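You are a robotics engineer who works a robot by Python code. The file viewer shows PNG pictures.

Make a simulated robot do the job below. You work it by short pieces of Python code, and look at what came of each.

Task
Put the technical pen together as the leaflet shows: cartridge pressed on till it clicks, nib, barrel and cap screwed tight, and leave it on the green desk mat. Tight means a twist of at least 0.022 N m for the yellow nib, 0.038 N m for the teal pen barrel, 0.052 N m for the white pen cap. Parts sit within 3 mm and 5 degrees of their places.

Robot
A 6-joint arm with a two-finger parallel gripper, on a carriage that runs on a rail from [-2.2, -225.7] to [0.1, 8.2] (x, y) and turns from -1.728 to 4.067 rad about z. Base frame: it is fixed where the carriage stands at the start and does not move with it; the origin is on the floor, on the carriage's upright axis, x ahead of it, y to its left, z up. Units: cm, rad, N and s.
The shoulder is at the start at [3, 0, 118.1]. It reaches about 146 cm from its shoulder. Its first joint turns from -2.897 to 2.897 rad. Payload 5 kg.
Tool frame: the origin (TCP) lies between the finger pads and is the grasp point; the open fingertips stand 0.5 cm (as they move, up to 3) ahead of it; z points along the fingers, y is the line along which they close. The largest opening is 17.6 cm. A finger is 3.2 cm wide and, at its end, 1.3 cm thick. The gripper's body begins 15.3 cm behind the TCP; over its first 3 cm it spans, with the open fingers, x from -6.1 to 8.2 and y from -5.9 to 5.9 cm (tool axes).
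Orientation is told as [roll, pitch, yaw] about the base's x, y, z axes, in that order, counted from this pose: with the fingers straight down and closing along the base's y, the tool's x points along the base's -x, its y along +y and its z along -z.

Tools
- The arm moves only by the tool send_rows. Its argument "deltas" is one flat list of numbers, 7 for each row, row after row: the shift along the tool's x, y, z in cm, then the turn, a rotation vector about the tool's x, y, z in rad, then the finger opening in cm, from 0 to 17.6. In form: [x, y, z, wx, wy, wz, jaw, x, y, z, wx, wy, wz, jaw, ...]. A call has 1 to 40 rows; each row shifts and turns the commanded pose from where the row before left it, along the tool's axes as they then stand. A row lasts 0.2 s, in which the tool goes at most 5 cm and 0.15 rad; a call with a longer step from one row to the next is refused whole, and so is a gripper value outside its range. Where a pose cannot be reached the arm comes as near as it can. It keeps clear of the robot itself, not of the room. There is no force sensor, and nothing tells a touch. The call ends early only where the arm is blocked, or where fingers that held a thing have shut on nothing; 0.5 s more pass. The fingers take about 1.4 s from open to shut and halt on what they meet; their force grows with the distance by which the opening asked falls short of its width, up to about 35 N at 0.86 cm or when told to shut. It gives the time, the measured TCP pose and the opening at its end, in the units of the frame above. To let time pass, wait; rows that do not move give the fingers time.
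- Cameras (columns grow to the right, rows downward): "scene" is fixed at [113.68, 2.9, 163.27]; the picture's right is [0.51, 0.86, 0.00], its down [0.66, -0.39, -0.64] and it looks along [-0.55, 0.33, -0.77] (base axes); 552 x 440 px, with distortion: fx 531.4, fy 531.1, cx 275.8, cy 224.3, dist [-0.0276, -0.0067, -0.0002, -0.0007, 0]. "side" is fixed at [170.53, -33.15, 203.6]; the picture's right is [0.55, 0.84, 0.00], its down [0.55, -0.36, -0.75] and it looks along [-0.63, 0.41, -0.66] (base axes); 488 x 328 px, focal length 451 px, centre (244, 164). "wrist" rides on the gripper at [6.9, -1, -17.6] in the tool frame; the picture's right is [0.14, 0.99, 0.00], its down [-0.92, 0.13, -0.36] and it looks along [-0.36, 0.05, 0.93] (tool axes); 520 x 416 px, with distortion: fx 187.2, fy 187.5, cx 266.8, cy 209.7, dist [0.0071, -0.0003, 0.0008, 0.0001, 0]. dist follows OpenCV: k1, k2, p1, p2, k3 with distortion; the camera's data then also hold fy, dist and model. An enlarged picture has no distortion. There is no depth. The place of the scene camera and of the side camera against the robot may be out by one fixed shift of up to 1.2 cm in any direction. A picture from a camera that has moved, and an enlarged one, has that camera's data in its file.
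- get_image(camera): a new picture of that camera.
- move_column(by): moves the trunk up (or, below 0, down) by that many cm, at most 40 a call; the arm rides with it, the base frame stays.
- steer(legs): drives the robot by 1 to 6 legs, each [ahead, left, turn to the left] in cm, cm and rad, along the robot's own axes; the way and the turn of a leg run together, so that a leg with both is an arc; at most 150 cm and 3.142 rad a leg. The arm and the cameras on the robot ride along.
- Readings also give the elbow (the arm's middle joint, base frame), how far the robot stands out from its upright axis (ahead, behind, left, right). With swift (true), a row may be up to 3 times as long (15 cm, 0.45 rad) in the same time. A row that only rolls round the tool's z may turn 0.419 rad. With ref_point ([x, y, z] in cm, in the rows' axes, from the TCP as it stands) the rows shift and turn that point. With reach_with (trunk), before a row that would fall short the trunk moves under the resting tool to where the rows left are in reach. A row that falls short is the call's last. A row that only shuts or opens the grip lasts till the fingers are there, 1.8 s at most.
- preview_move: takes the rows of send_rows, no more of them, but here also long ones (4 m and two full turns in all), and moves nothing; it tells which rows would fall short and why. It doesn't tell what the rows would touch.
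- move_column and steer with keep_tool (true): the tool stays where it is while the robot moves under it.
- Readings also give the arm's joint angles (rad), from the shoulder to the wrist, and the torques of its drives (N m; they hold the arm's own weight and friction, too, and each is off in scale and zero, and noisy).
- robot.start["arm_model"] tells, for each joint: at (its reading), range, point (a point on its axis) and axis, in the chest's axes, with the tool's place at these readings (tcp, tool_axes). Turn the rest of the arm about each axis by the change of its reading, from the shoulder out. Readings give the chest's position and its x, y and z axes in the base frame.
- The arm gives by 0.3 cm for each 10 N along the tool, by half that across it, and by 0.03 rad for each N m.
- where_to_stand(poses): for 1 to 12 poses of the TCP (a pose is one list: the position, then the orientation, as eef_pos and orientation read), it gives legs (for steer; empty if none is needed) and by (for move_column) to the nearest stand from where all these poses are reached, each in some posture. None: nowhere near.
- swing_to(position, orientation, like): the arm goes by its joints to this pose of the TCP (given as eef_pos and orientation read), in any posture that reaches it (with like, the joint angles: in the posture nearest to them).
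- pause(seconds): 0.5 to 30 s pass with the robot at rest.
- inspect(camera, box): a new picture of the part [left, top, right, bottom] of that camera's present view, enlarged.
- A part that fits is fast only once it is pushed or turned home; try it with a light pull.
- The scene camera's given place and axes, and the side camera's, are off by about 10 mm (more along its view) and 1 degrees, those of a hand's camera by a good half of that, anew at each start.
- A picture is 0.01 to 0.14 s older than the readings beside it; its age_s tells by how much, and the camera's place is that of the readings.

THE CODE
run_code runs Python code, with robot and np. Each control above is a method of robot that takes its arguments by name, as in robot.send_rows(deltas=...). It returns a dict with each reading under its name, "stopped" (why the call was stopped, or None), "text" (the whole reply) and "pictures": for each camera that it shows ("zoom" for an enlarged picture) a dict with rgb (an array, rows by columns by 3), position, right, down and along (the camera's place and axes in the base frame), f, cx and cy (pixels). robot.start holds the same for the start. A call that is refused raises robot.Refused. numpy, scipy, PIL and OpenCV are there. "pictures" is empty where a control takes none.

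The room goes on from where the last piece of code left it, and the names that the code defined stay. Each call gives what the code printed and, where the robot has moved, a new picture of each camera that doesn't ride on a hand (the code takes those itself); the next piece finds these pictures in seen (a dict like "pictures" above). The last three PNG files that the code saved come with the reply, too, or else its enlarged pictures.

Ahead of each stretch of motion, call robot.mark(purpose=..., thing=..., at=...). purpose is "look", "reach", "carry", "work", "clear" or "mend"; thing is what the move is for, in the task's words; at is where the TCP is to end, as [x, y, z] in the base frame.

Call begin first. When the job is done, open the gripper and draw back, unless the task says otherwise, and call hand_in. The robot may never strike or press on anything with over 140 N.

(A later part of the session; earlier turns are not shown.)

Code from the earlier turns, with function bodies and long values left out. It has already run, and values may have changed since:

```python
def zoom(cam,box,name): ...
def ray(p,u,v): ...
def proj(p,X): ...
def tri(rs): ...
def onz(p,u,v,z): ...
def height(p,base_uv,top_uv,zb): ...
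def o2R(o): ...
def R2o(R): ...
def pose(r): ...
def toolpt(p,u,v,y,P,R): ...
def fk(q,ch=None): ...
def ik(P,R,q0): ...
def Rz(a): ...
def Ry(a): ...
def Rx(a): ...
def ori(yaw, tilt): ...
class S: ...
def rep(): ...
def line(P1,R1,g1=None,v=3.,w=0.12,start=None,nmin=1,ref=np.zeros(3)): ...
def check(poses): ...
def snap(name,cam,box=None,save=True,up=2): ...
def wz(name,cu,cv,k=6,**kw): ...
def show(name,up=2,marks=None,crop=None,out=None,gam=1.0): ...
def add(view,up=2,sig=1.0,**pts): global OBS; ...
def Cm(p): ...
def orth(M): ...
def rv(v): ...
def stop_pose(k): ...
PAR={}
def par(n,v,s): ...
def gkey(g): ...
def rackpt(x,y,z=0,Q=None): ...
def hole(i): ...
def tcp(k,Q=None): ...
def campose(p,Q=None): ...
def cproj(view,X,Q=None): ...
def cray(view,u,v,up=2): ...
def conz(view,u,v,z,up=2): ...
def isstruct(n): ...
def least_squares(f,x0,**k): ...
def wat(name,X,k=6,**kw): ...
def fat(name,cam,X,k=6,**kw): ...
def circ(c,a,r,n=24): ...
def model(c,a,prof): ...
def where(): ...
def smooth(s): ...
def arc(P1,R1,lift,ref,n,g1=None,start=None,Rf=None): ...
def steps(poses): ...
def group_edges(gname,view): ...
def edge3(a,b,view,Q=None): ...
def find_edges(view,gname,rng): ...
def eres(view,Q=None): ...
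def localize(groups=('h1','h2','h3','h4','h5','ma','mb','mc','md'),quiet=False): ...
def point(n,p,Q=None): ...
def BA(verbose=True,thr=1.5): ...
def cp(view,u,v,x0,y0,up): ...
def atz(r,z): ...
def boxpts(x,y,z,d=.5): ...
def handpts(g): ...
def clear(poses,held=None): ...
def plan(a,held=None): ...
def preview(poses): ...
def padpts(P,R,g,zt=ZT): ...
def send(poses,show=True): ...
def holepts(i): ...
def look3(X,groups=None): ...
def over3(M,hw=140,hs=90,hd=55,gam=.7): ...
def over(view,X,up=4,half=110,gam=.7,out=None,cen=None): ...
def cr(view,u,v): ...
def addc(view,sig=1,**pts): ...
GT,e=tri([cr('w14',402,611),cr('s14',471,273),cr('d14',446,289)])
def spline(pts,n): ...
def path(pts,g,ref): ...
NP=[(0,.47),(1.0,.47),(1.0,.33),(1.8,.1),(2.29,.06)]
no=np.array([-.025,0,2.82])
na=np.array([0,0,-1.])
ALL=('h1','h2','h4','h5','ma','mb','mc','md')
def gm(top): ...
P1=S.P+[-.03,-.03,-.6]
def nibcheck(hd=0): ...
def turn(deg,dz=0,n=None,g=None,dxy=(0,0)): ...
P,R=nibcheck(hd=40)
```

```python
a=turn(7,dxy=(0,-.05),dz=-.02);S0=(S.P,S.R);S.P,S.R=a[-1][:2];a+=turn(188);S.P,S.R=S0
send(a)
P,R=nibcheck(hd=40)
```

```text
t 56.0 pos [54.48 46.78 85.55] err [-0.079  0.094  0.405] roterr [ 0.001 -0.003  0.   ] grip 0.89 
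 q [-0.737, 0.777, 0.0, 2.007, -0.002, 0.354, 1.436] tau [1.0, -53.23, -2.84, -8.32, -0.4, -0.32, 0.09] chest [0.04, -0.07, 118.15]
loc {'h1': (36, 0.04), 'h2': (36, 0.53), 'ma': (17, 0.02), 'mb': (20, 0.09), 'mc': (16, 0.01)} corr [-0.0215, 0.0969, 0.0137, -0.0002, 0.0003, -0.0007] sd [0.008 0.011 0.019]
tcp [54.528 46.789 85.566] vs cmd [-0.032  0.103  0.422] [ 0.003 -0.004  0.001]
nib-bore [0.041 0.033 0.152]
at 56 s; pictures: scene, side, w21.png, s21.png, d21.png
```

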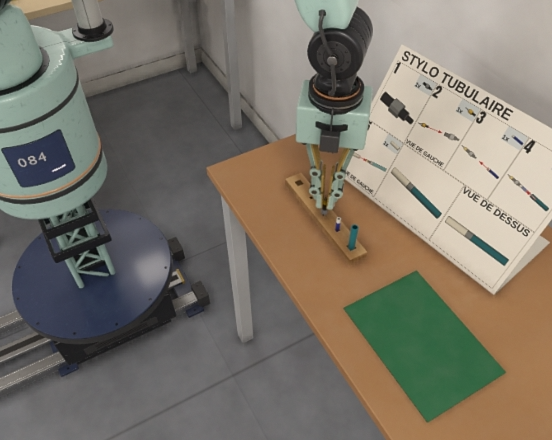

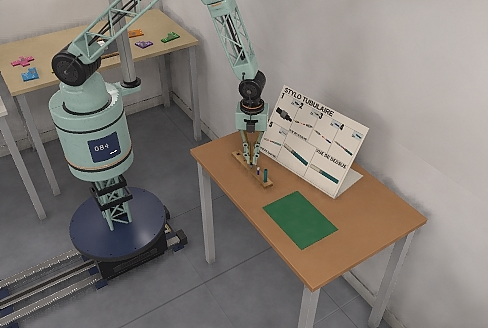

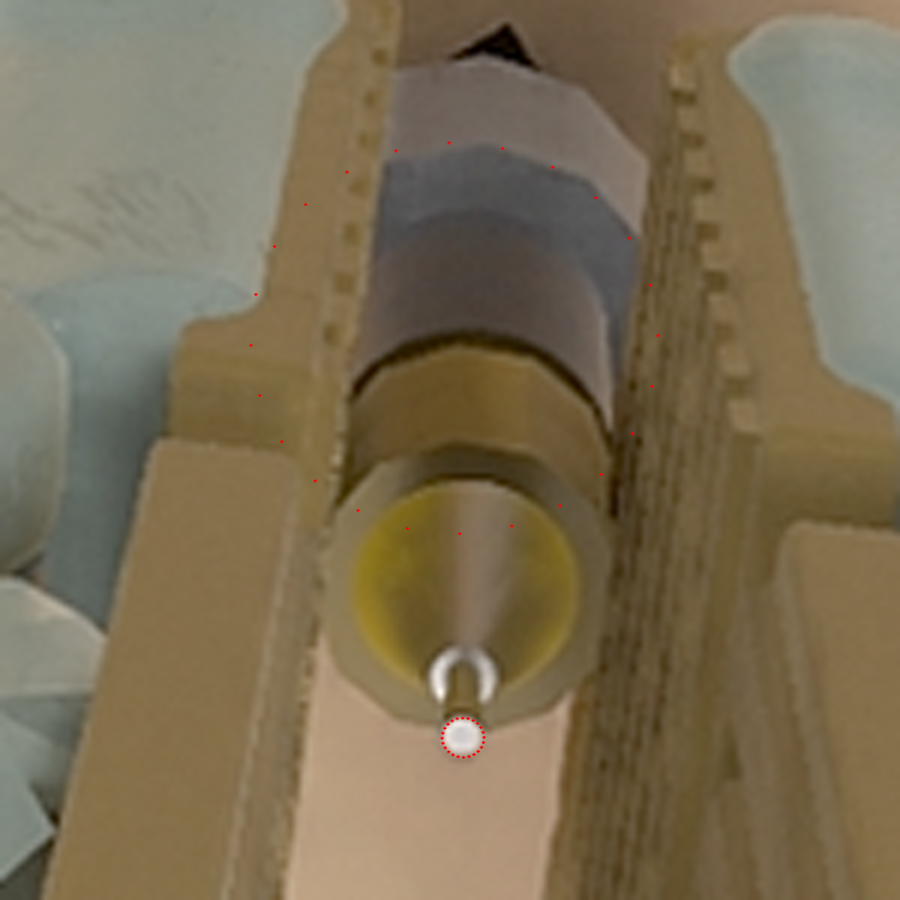

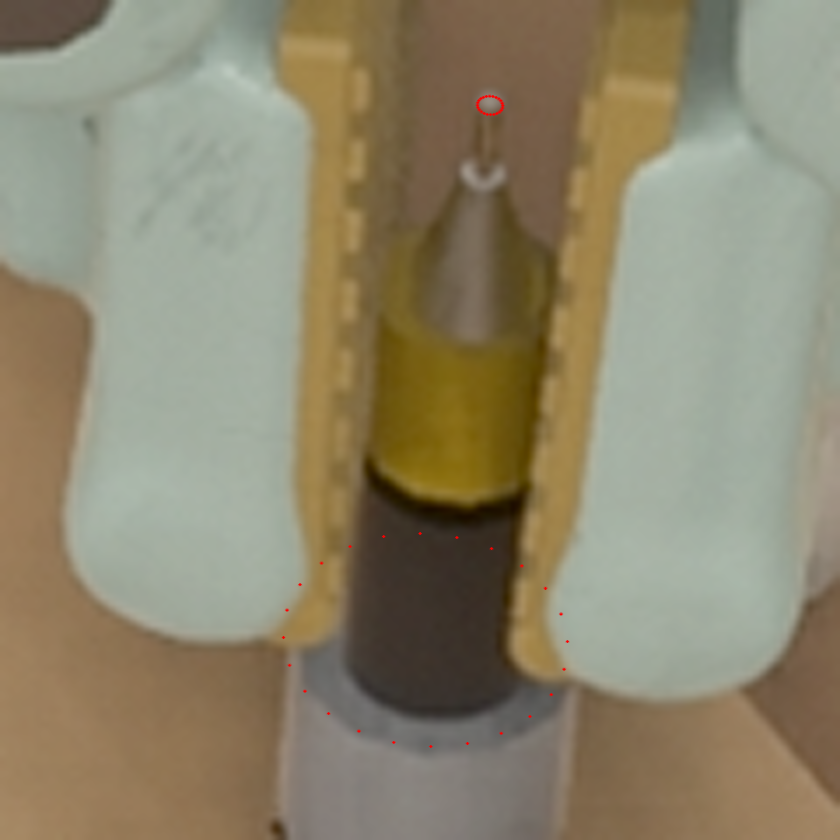

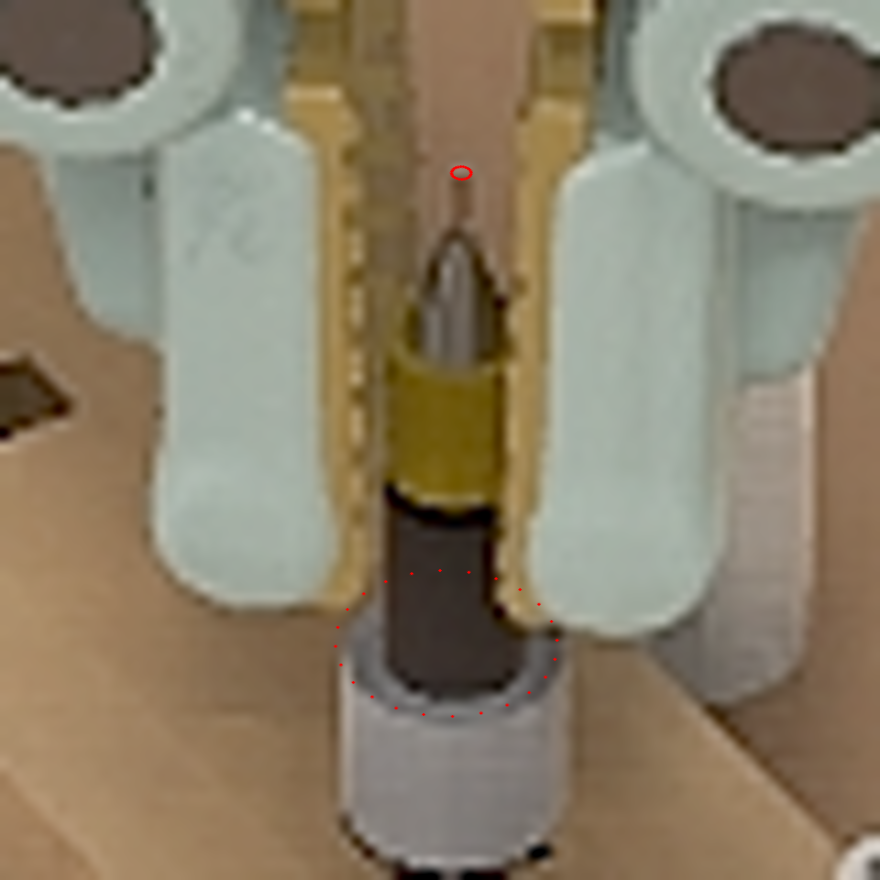

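```python
class Seq:
    def __init__(s): s.P,s.R,s.g,s.a=S.P.copy(),S.R.copy(),S.g,[]
    def _p(s): s.a.append((s.P.copy(),s.R.copy(),s.g));return s
    def move(s,d,n=1):
        for i in range(n): s.P=s.P+np.array(d,float)/n;s._p()
        return s
    def grip(s,g): s.g=g;return s._p()
    def wait(s,n=1): return s.move([0,0,0],n)
    def turn(s,deg,step=.3):
        n=int(np.ceil(abs(np.radians(deg))/step))
        for i in range(n): s.R=s.R@Rz(deg/n);s._p()
        return s
    def add(s,a): s.a+=a;s.P,s.R,s.g=a[-1];return s
    @property
    def st(s): return (s.P,s.R,s.g)
send(Seq().turn(84).move([0,0,.24]).grip(1.7).turn(-330,.41).a)
P,R=nibcheck(hd=0)
```

```text
t 61.8 pos [54.48 46.76 85.39] err [-0.079  0.074  0.005] roterr [-0.002 -0.001  0.005] grip 1.72 
 q [-0.738, 0.78, 0.0, 2.005, -0.007, 0.358, -2.855] tau [1.34, -58.9, -1.41, -9.6, -0.25, -0.29, 0.03] chest [0.05, -0.05, 118.15]
loc {'h4': (10, 0.12), 'h5': (19, 0.09), 'ma': (14, 0.09)} corr [0.0339, -0.0231, 0.1182, -0.0004, -0.0011, 0.0013] sd [0.013 0.015 0.055]
tcp [54.57  46.78  85.421] vs cmd [0.011 0.093 0.037] [-0.003 -0.002  0.006]
nib-bore [0.038 0.013 0.007]
at 62 s; pictures: scene, side, w22.png, s22.png
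```

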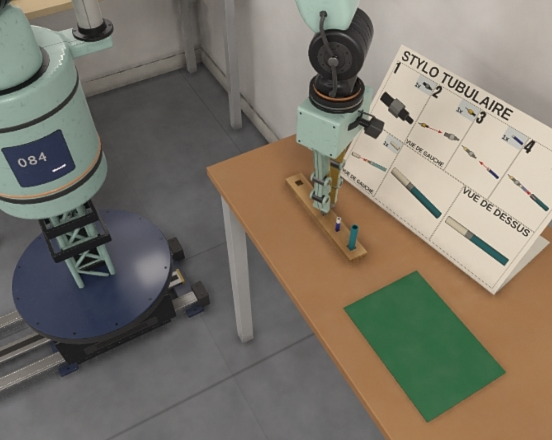

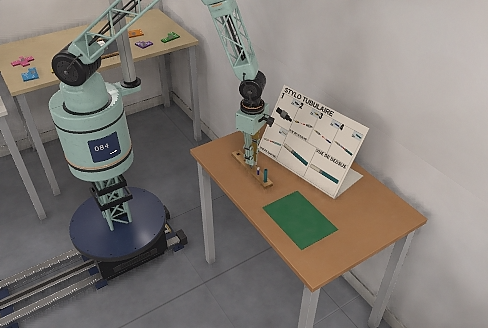

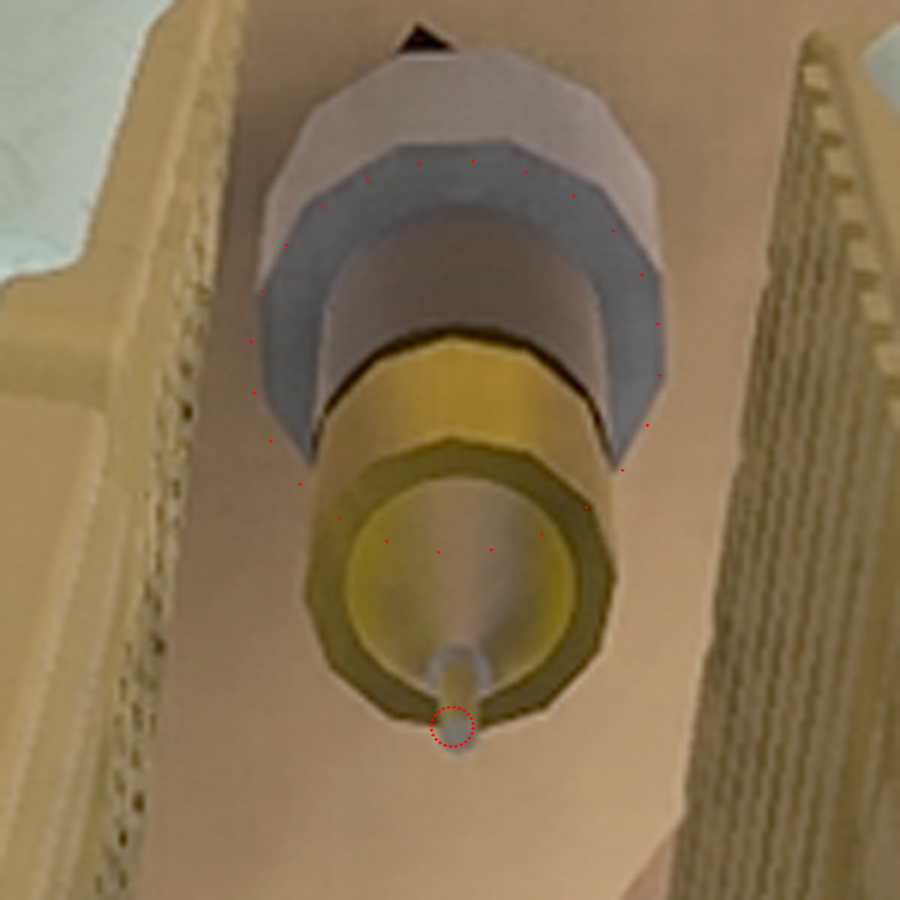

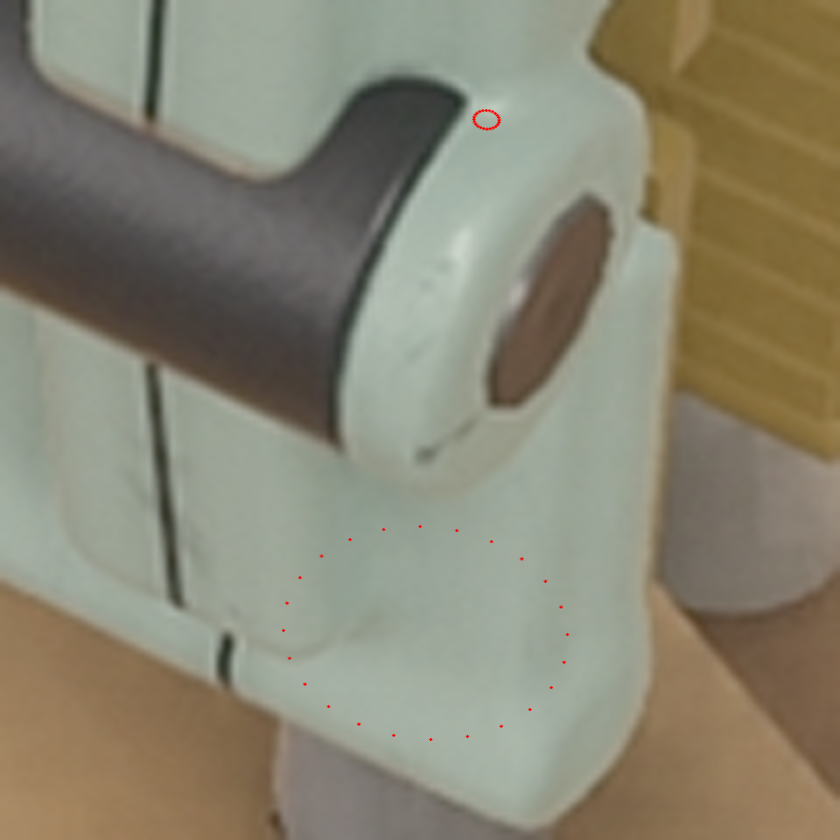

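```python
no=np.array([0,0,2.9])
send(Seq().move([0.01,0,.25]).grip(0.0).move([0,0,-.5],2).turn(246).a)
P,R=nibcheck(hd=40)
```

```text
t 66.2 pos [54.44 46.6  85.49] err [-0.129 -0.086  0.355] roterr [ 0.003 -0.004  0.005] grip 0.91 
 q [-0.737, 0.775, 0.0, 2.009, 0.0, 0.351, 1.433] tau [2.06, -51.11, -0.67, -9.4, -0.09, -0.12, 0.13] chest [0.03, -0.07, 118.16]
loc {'h1': (36, 0.03), 'h2': (36, 0.62), 'ma': (17, 0.02), 'mb': (20, 0.04), 'mc': (16, 0.02)} corr [0.013, -0.0375, 0.0421, 0.0011, -0.0001, 0.001] sd [0.008 0.013 0.019]
tcp [54.53  46.747 85.666] vs cmd [-0.04   0.061  0.531] [ 0.003 -0.005  0.003]
nib-bore [0.03  0.009 0.171]
at 66 s; pictures: scene, side, w23.png, s23.png, d23.png
```

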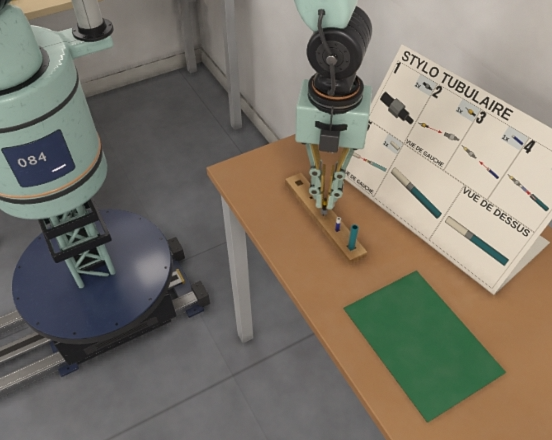

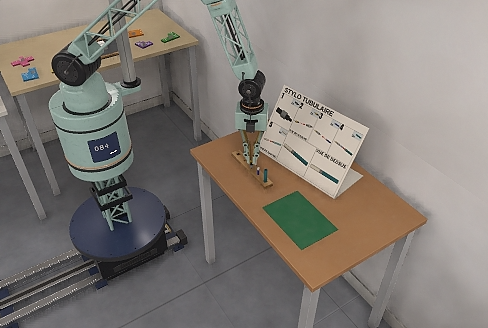

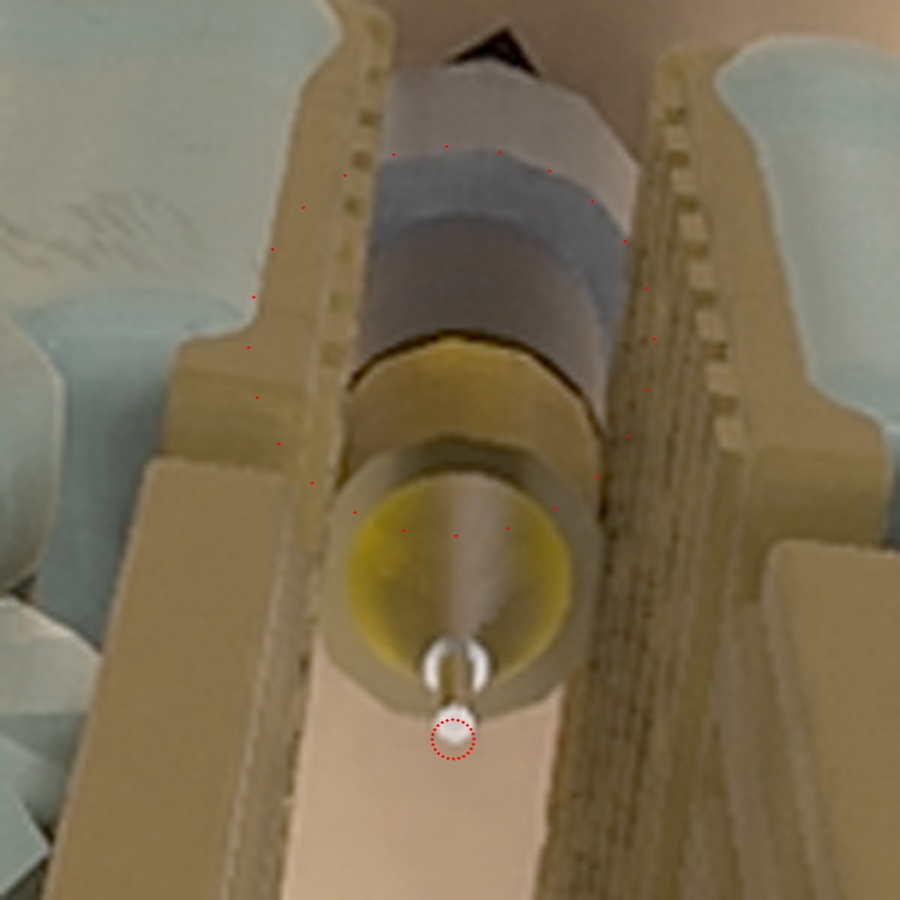

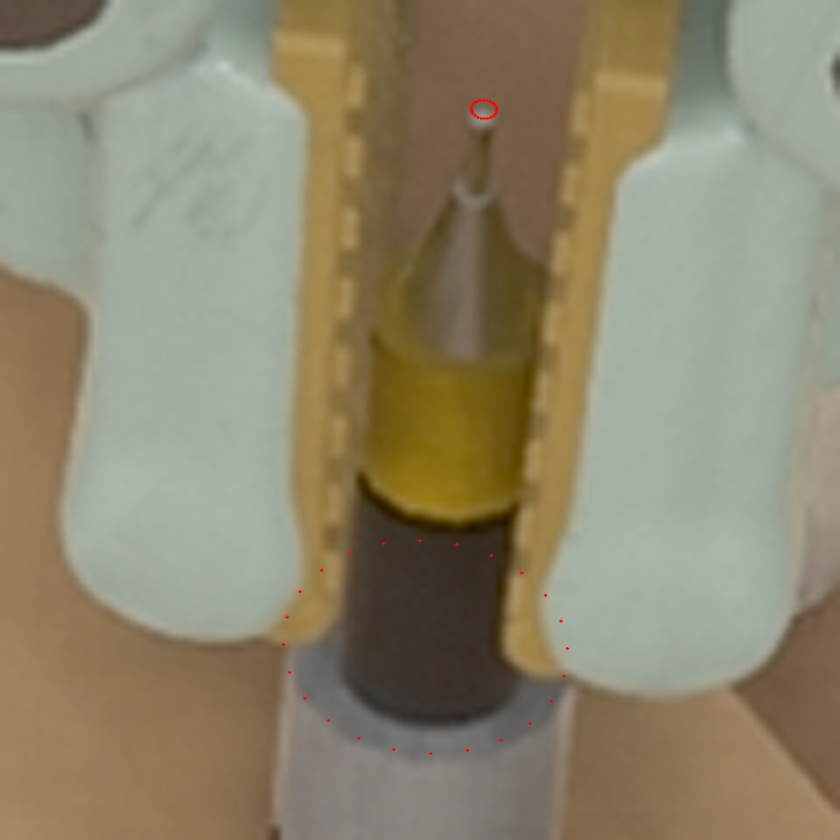

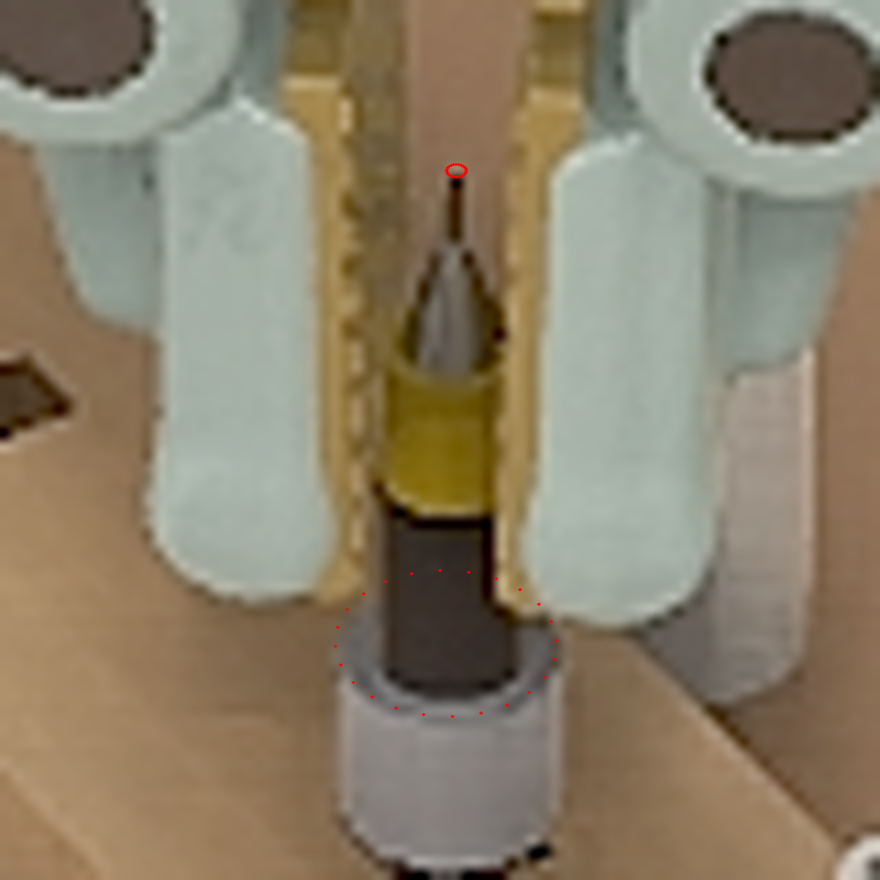

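```python
send(Seq().turn(84).move([0,0,.42]).grip(1.7).turn(-330,.41).grip(0.0).move([0,0,-.6],2).turn(66).a)
P,R=nibcheck(hd=40)
```

```text
t 74.2 pos [54.48 46.67 85.4 ] err [-0.089 -0.016  0.445] roterr [ 0.007 -0.002  0.001] grip 0.91 
 q [-0.735, 0.777, 0.0, 2.011, 0.016, 0.346, -1.723] tau [2.47, -50.21, -1.45, -8.34, -0.11, -0.2, -0.2] chest [0.02, -0.08, 118.16]
loc {'h4': (10, 0.12), 'h5': (14, 0.13), 'mb': (16, 0.01)} corr [0.0327, -0.0027, -0.0058, -0.0, -0.0002, -0.0001] sd [0.01  0.014 0.042]
tcp [54.504 46.794 85.555] vs cmd [-0.065  0.108  0.6  ] [ 0.01  -0.001 -0.   ]
nib-bore [-0.008  0.074  0.06 ]
at 74 s; pictures: scene, side, w24.png, s24.png, d24.png
```

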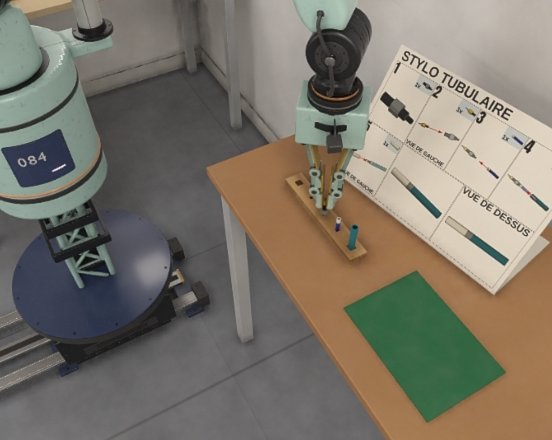

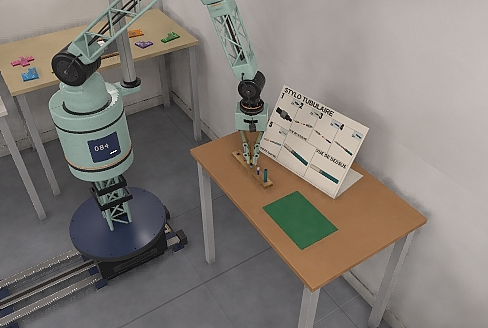

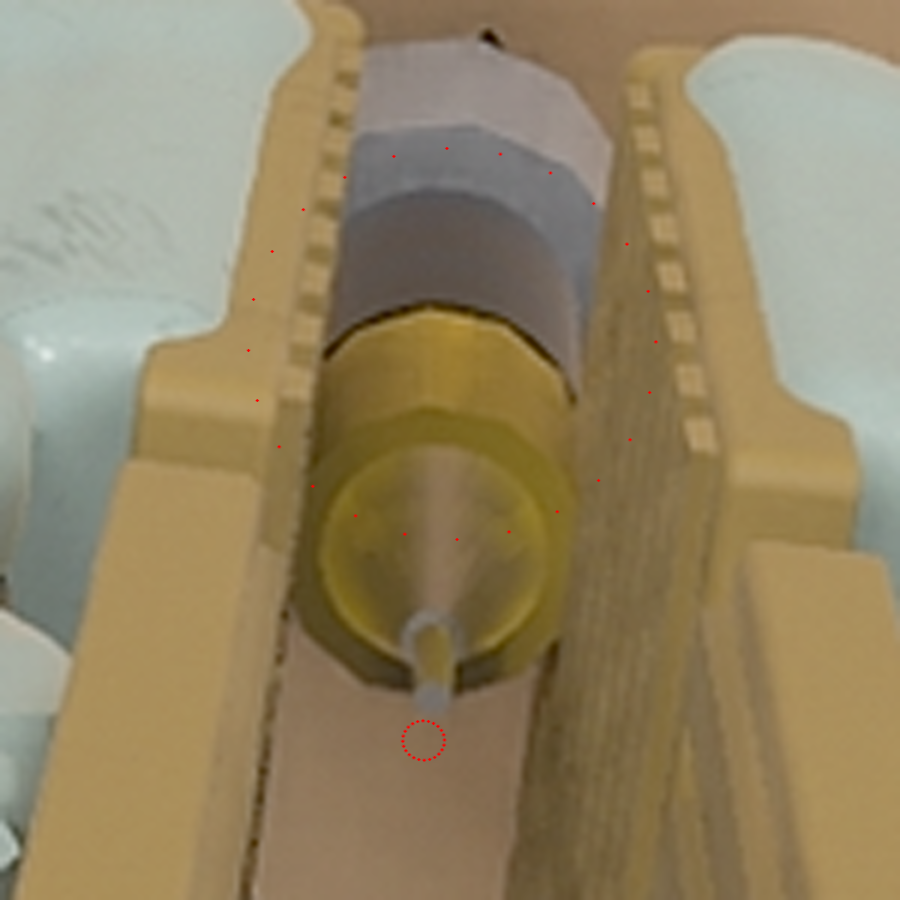

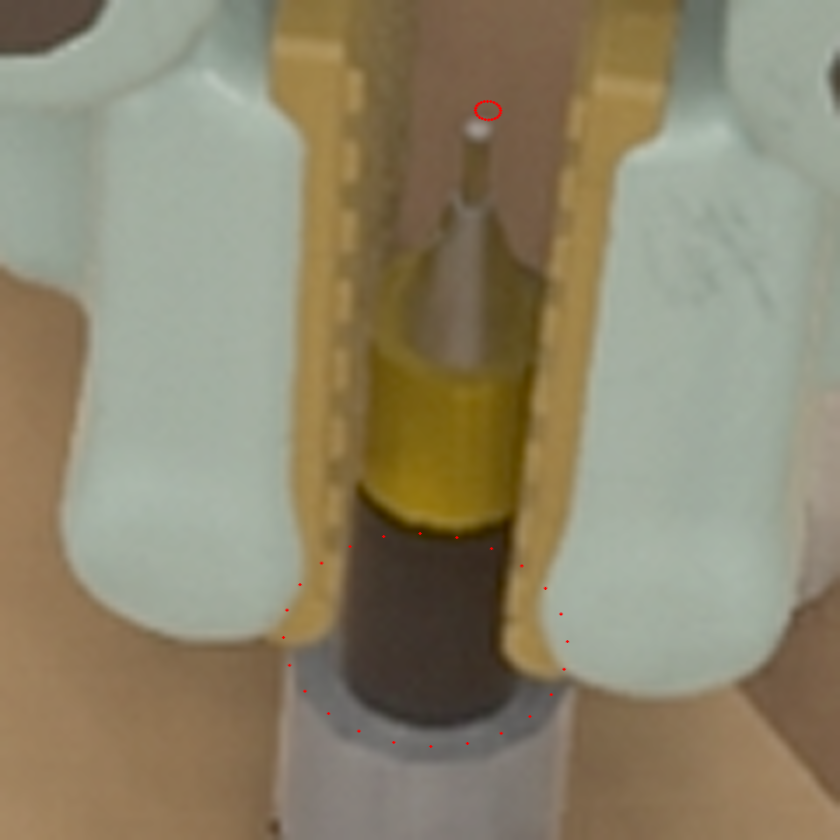

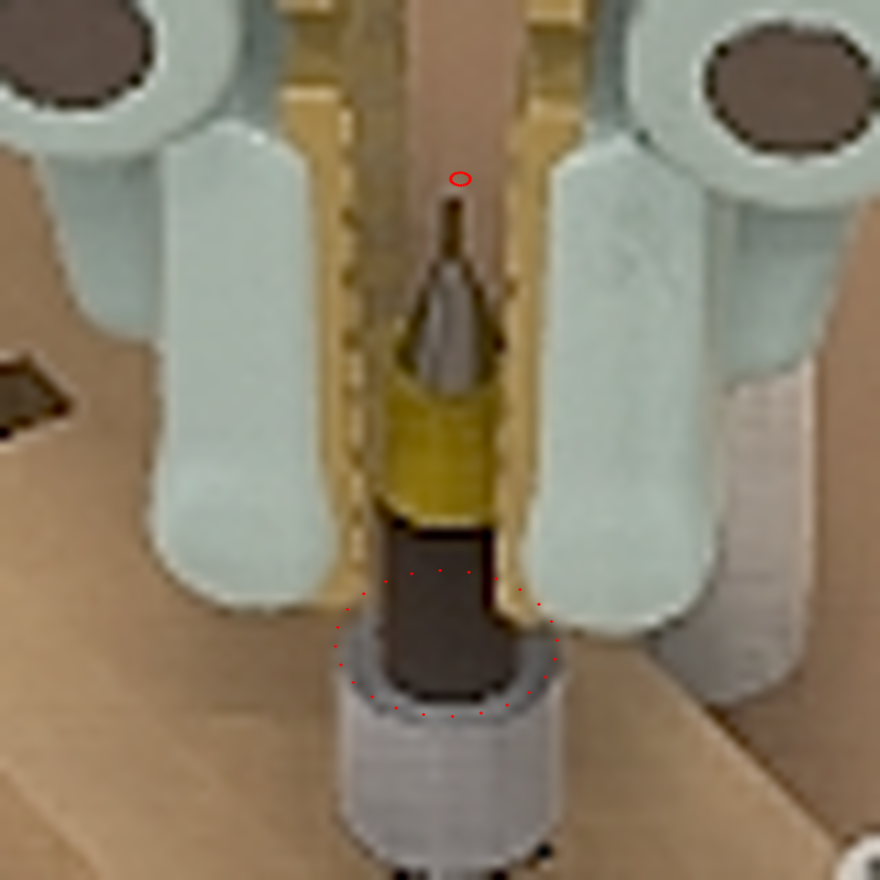

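```python
def orbit(s,deg,ref,dz=0,step=.145):
    n=int(np.ceil(abs(np.radians(deg))/step));ref=np.array([ref[0],ref[1],0.]);C=s.P+s.R@ref
    for i in range(n):
        s.R=s.R@Rz(deg/n);C=C+[0,0,dz/n];s.P=C-s.R@ref;s._p()
    return s
Seq.orbit=orbit
no=np.array([.09,.02,2.93])
send(Seq().orbit(75,no,-.08).a)
P,R=nibcheck(hd=0)
```

```text
t 76.5 pos [54.62 46.79 85.43] err [-0.062  0.104  0.555] roterr [ 0.001 -0.002  0.005] grip 0.91 
 q [-0.737, 0.78, 0.0, 2.004, 0.002, 0.358, -0.403] tau [0.66, -49.15, -1.03, -7.27, -0.15, -0.05, -0.08] chest [0.02, -0.07, 118.16]
loc {'h1': (36, 0.18), 'h2': (36, 0.52), 'h4': (6, 0.25), 'h5': (14, 0.25), 'ma': (20, 0.11), 'mb': (20, 0.12), 'mc': (20, 0.12)} corr [0.0142, -0.0238, 0.022, -0.0004, -0.0013, 0.0027] sd [0.008 0.01  0.013]
tcp [54.614 46.794 85.52 ] vs cmd [-0.067  0.108  0.645] [ 0.002 -0.001  0.006]
nib-bore [ 0.045 -0.02  -0.005]
at 76 s; pictures: scene, side, w25.png, s25.png
```

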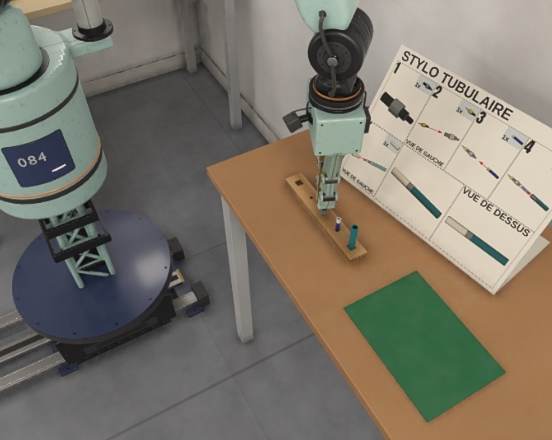

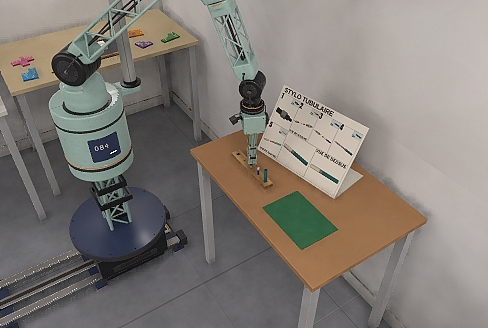

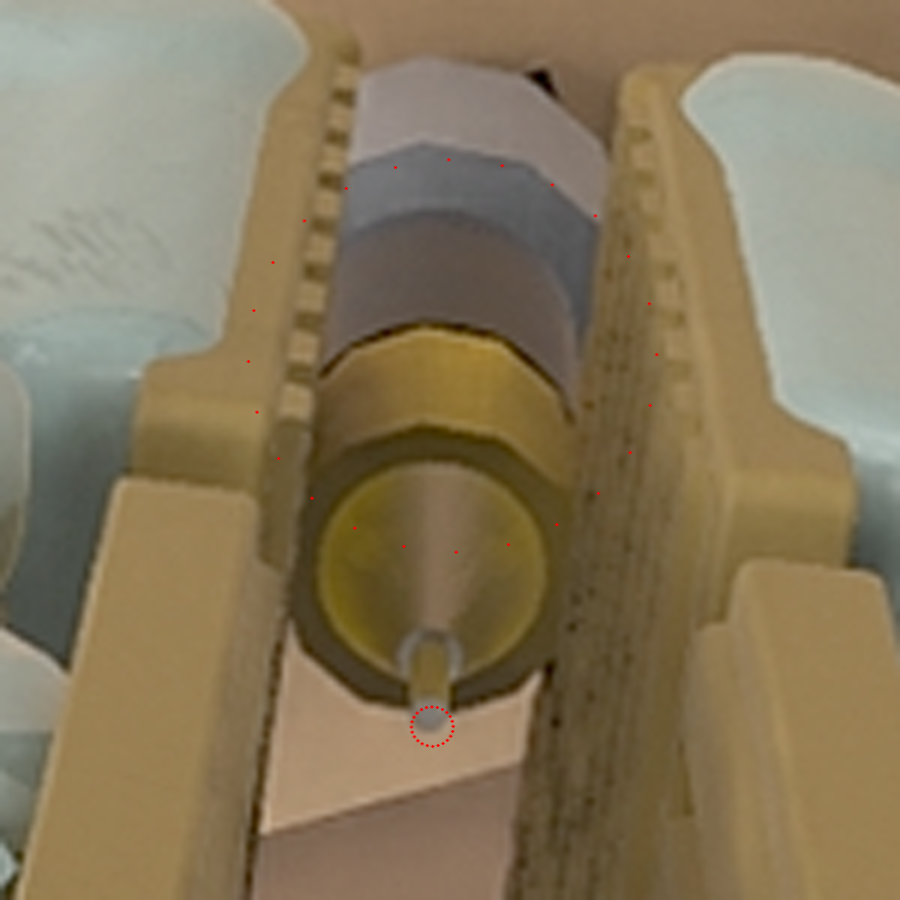

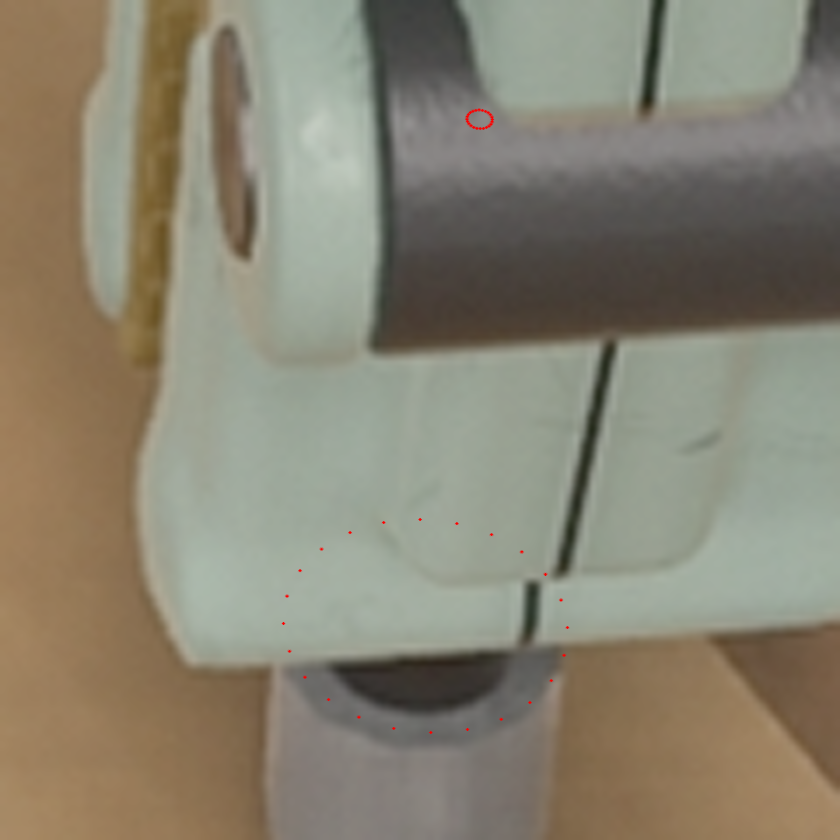

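```python
send(Seq().orbit(105,no,-.06).a)
P,R=nibcheck(hd=0)
```

```text
t 79.4 pos [54.58 46.61 85.37] err [-0.102  0.07   0.555] roterr [ 0.004 -0.002  0.002] grip 0.91 
 q [-0.733, 0.78, 0.0, 2.005, 0.002, 0.353, 1.428] tau [2.2, -48.55, -2.74, -8.26, 0.07, -0.36, -0.01] chest [0.01, -0.08, 118.16]
loc {'h1': (36, 0.25), 'h2': (36, 0.49), 'ma': (17, 0.1), 'mb': (20, 0.06), 'mc': (16, 0.07)} corr [0.0426, 0.1429, -0.0026, 0.001, -0.0018, 0.0036] sd [0.008 0.012 0.019]
tcp [54.728 46.69  85.478] vs cmd [0.047 0.151 0.663] [ 0.004 -0.004  0.004]
nib-bore [ 0.166  0.026 -0.046]
at 79 s; pictures: scene, side, w26.png, s26.png
```

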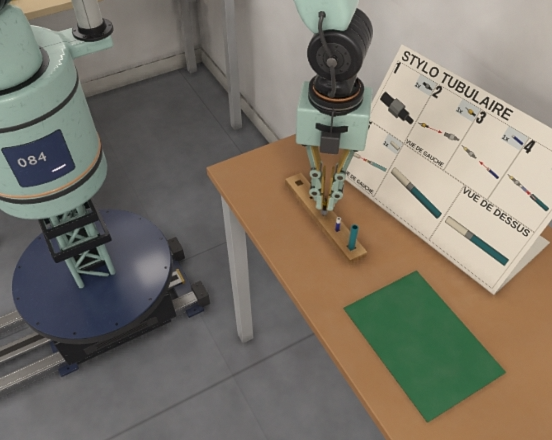

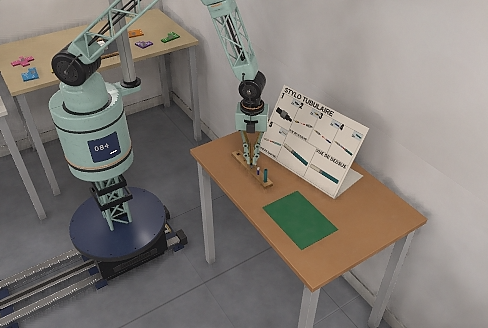

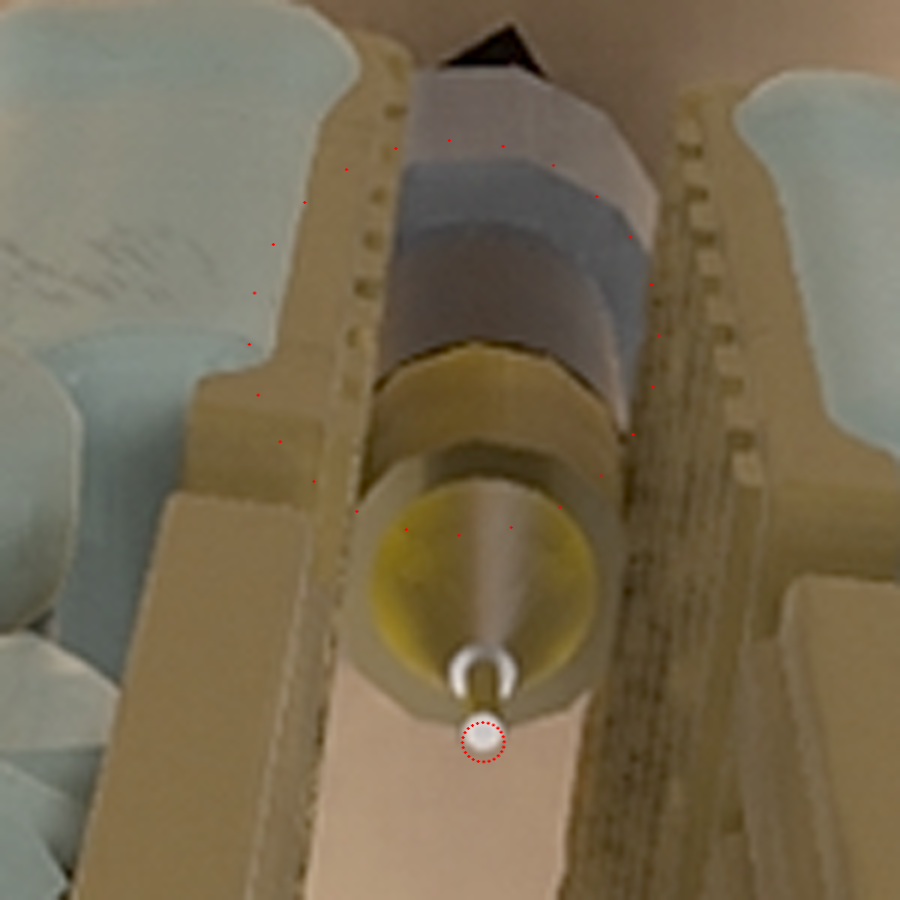

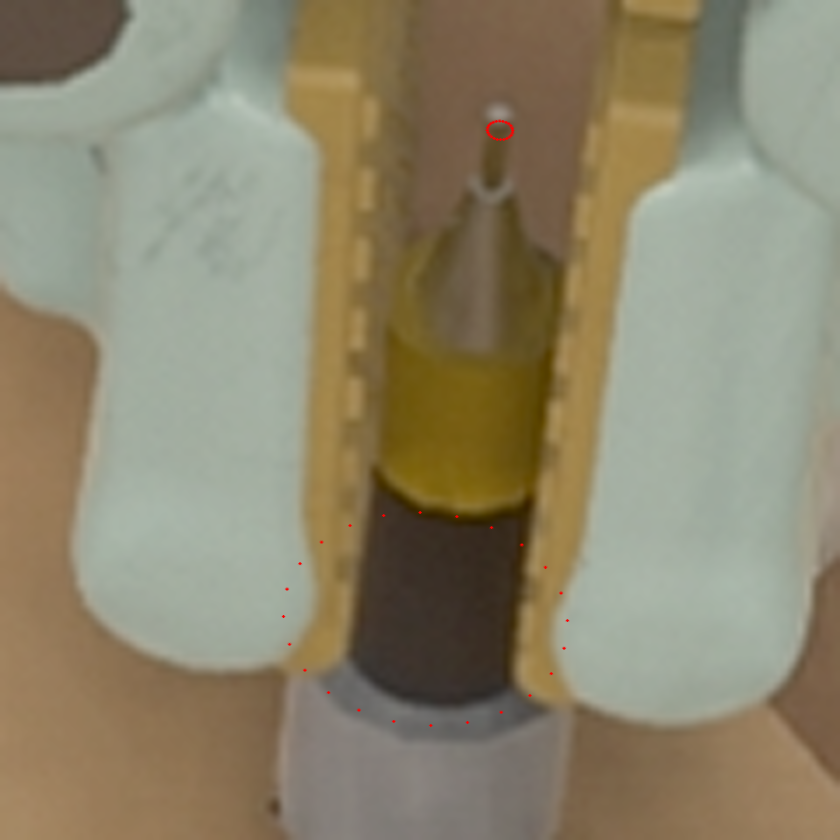

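```python
send(Seq().move([-.12,0,-.1]).move([0,0,-.4],2).orbit(45,no,0,.1).a)
P,R=nibcheck(hd=0)
```

```text
t 81.9 pos [54.57 46.67 85.29] err [0.077 0.148 0.975] roterr [ 0.003 -0.001  0.002] grip 0.91 
 q [-0.737, 0.78, 0.0, 2.007, 0.003, 0.351, 2.215] tau [0.13, -42.18, -1.87, -6.05, 0.12, -0.02, -0.2] chest [-0.0, -0.09, 118.16]
loc {'h1': (36, 0.24), 'h2': (36, 0.63), 'h4': (5, 0.25), 'h5': (22, 0.25), 'ma': (14, 0.0), 'mb': (20, 0.25), 'md': (16, 0.0)} corr [-0.0548, 0.0361, 0.036, -0.0013, -0.0002, 0.001] sd [0.007 0.011 0.01 ]
tcp [54.524 46.756 85.382] vs cmd [0.03  0.234 1.067] [ 0.003 -0.001  0.002]
nib-bore [ 0.024  0.107 -0.143]
at 82 s; pictures: scene, side, w27.png, s27.png
```

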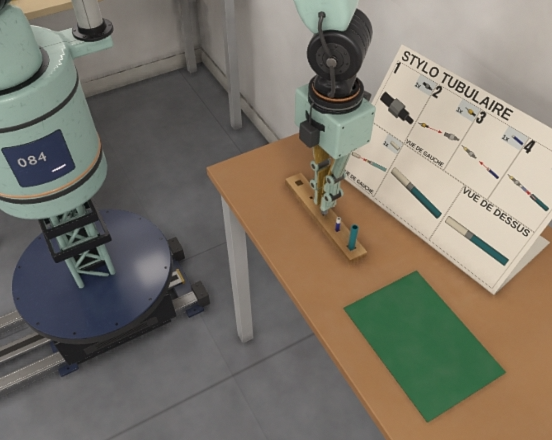

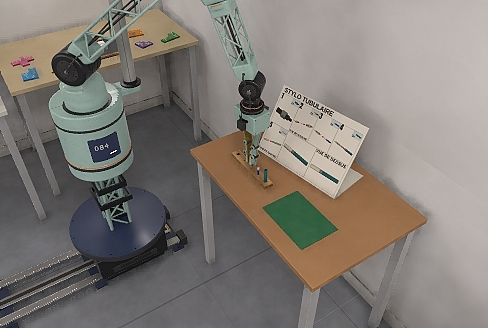

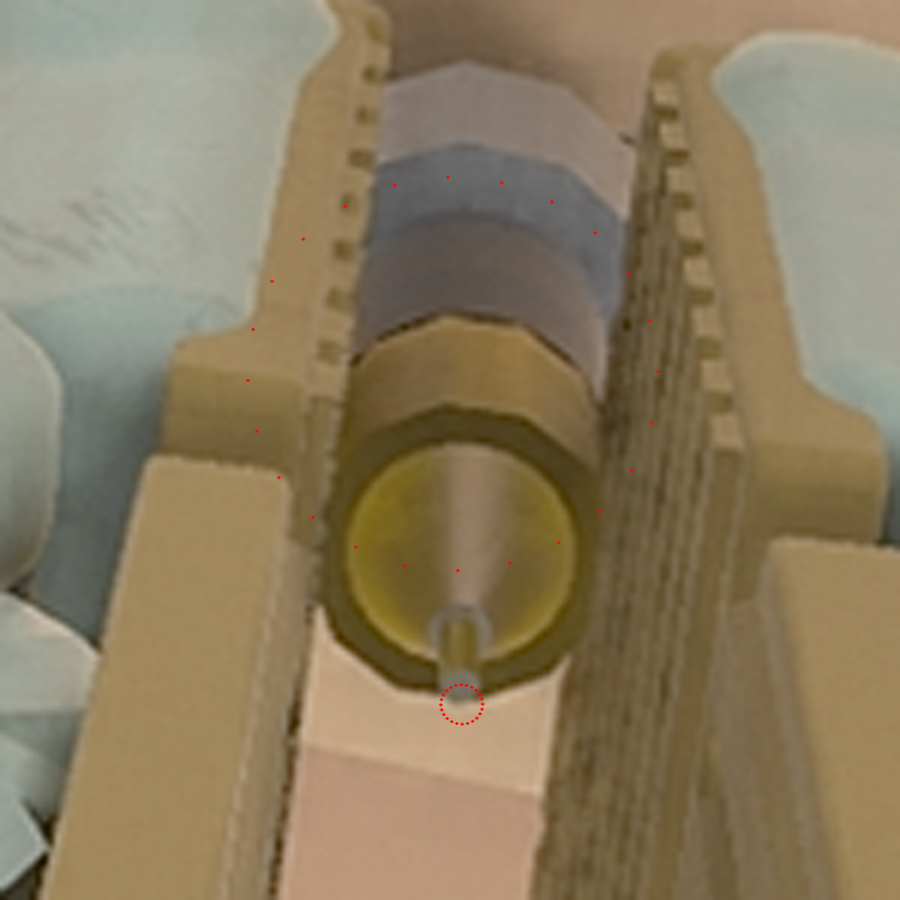

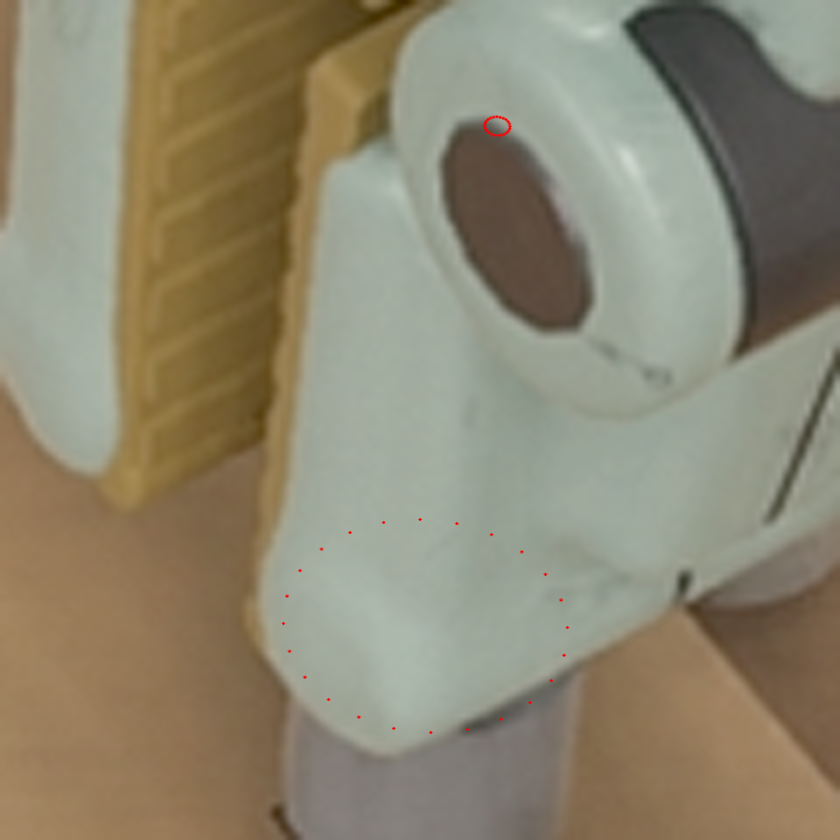

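```python
send(Seq().move([0,-.05,0]).orbit(41,no,0,.1).a)
P,R=nibcheck(hd=0)
```

```text
t 84.0 pos [54.5  46.63 85.31] err [0.064 0.128 0.995] roterr [ 0.005 -0.007  0.   ] grip 0.91 
 q [-0.737, 0.778, 0.0, 2.012, -0.002, 0.344, 2.937] tau [2.64, -41.21, -2.32, -4.17, 0.1, 0.43, -0.03] chest [-0.0, -0.09, 118.16]
loc {'h1': (36, 0.03), 'h2': (10, 0.49), 'h4': (9, 0.02), 'h5': (21, 0.24), 'ma': (19, 0.13), 'mb': (8, 0.12)} corr [-0.0371, 0.056, 0.0992, -0.0019, 0.0015, 0.0017] sd [0.01  0.017 0.009]
tcp [54.536 46.667 85.365] vs cmd [0.1   0.165 1.05 ] [ 0.002 -0.005  0.002]
nib-bore [ 0.103 -0.013 -0.159]
at 84 s; pictures: scene, side, w28.png, s28.png
```

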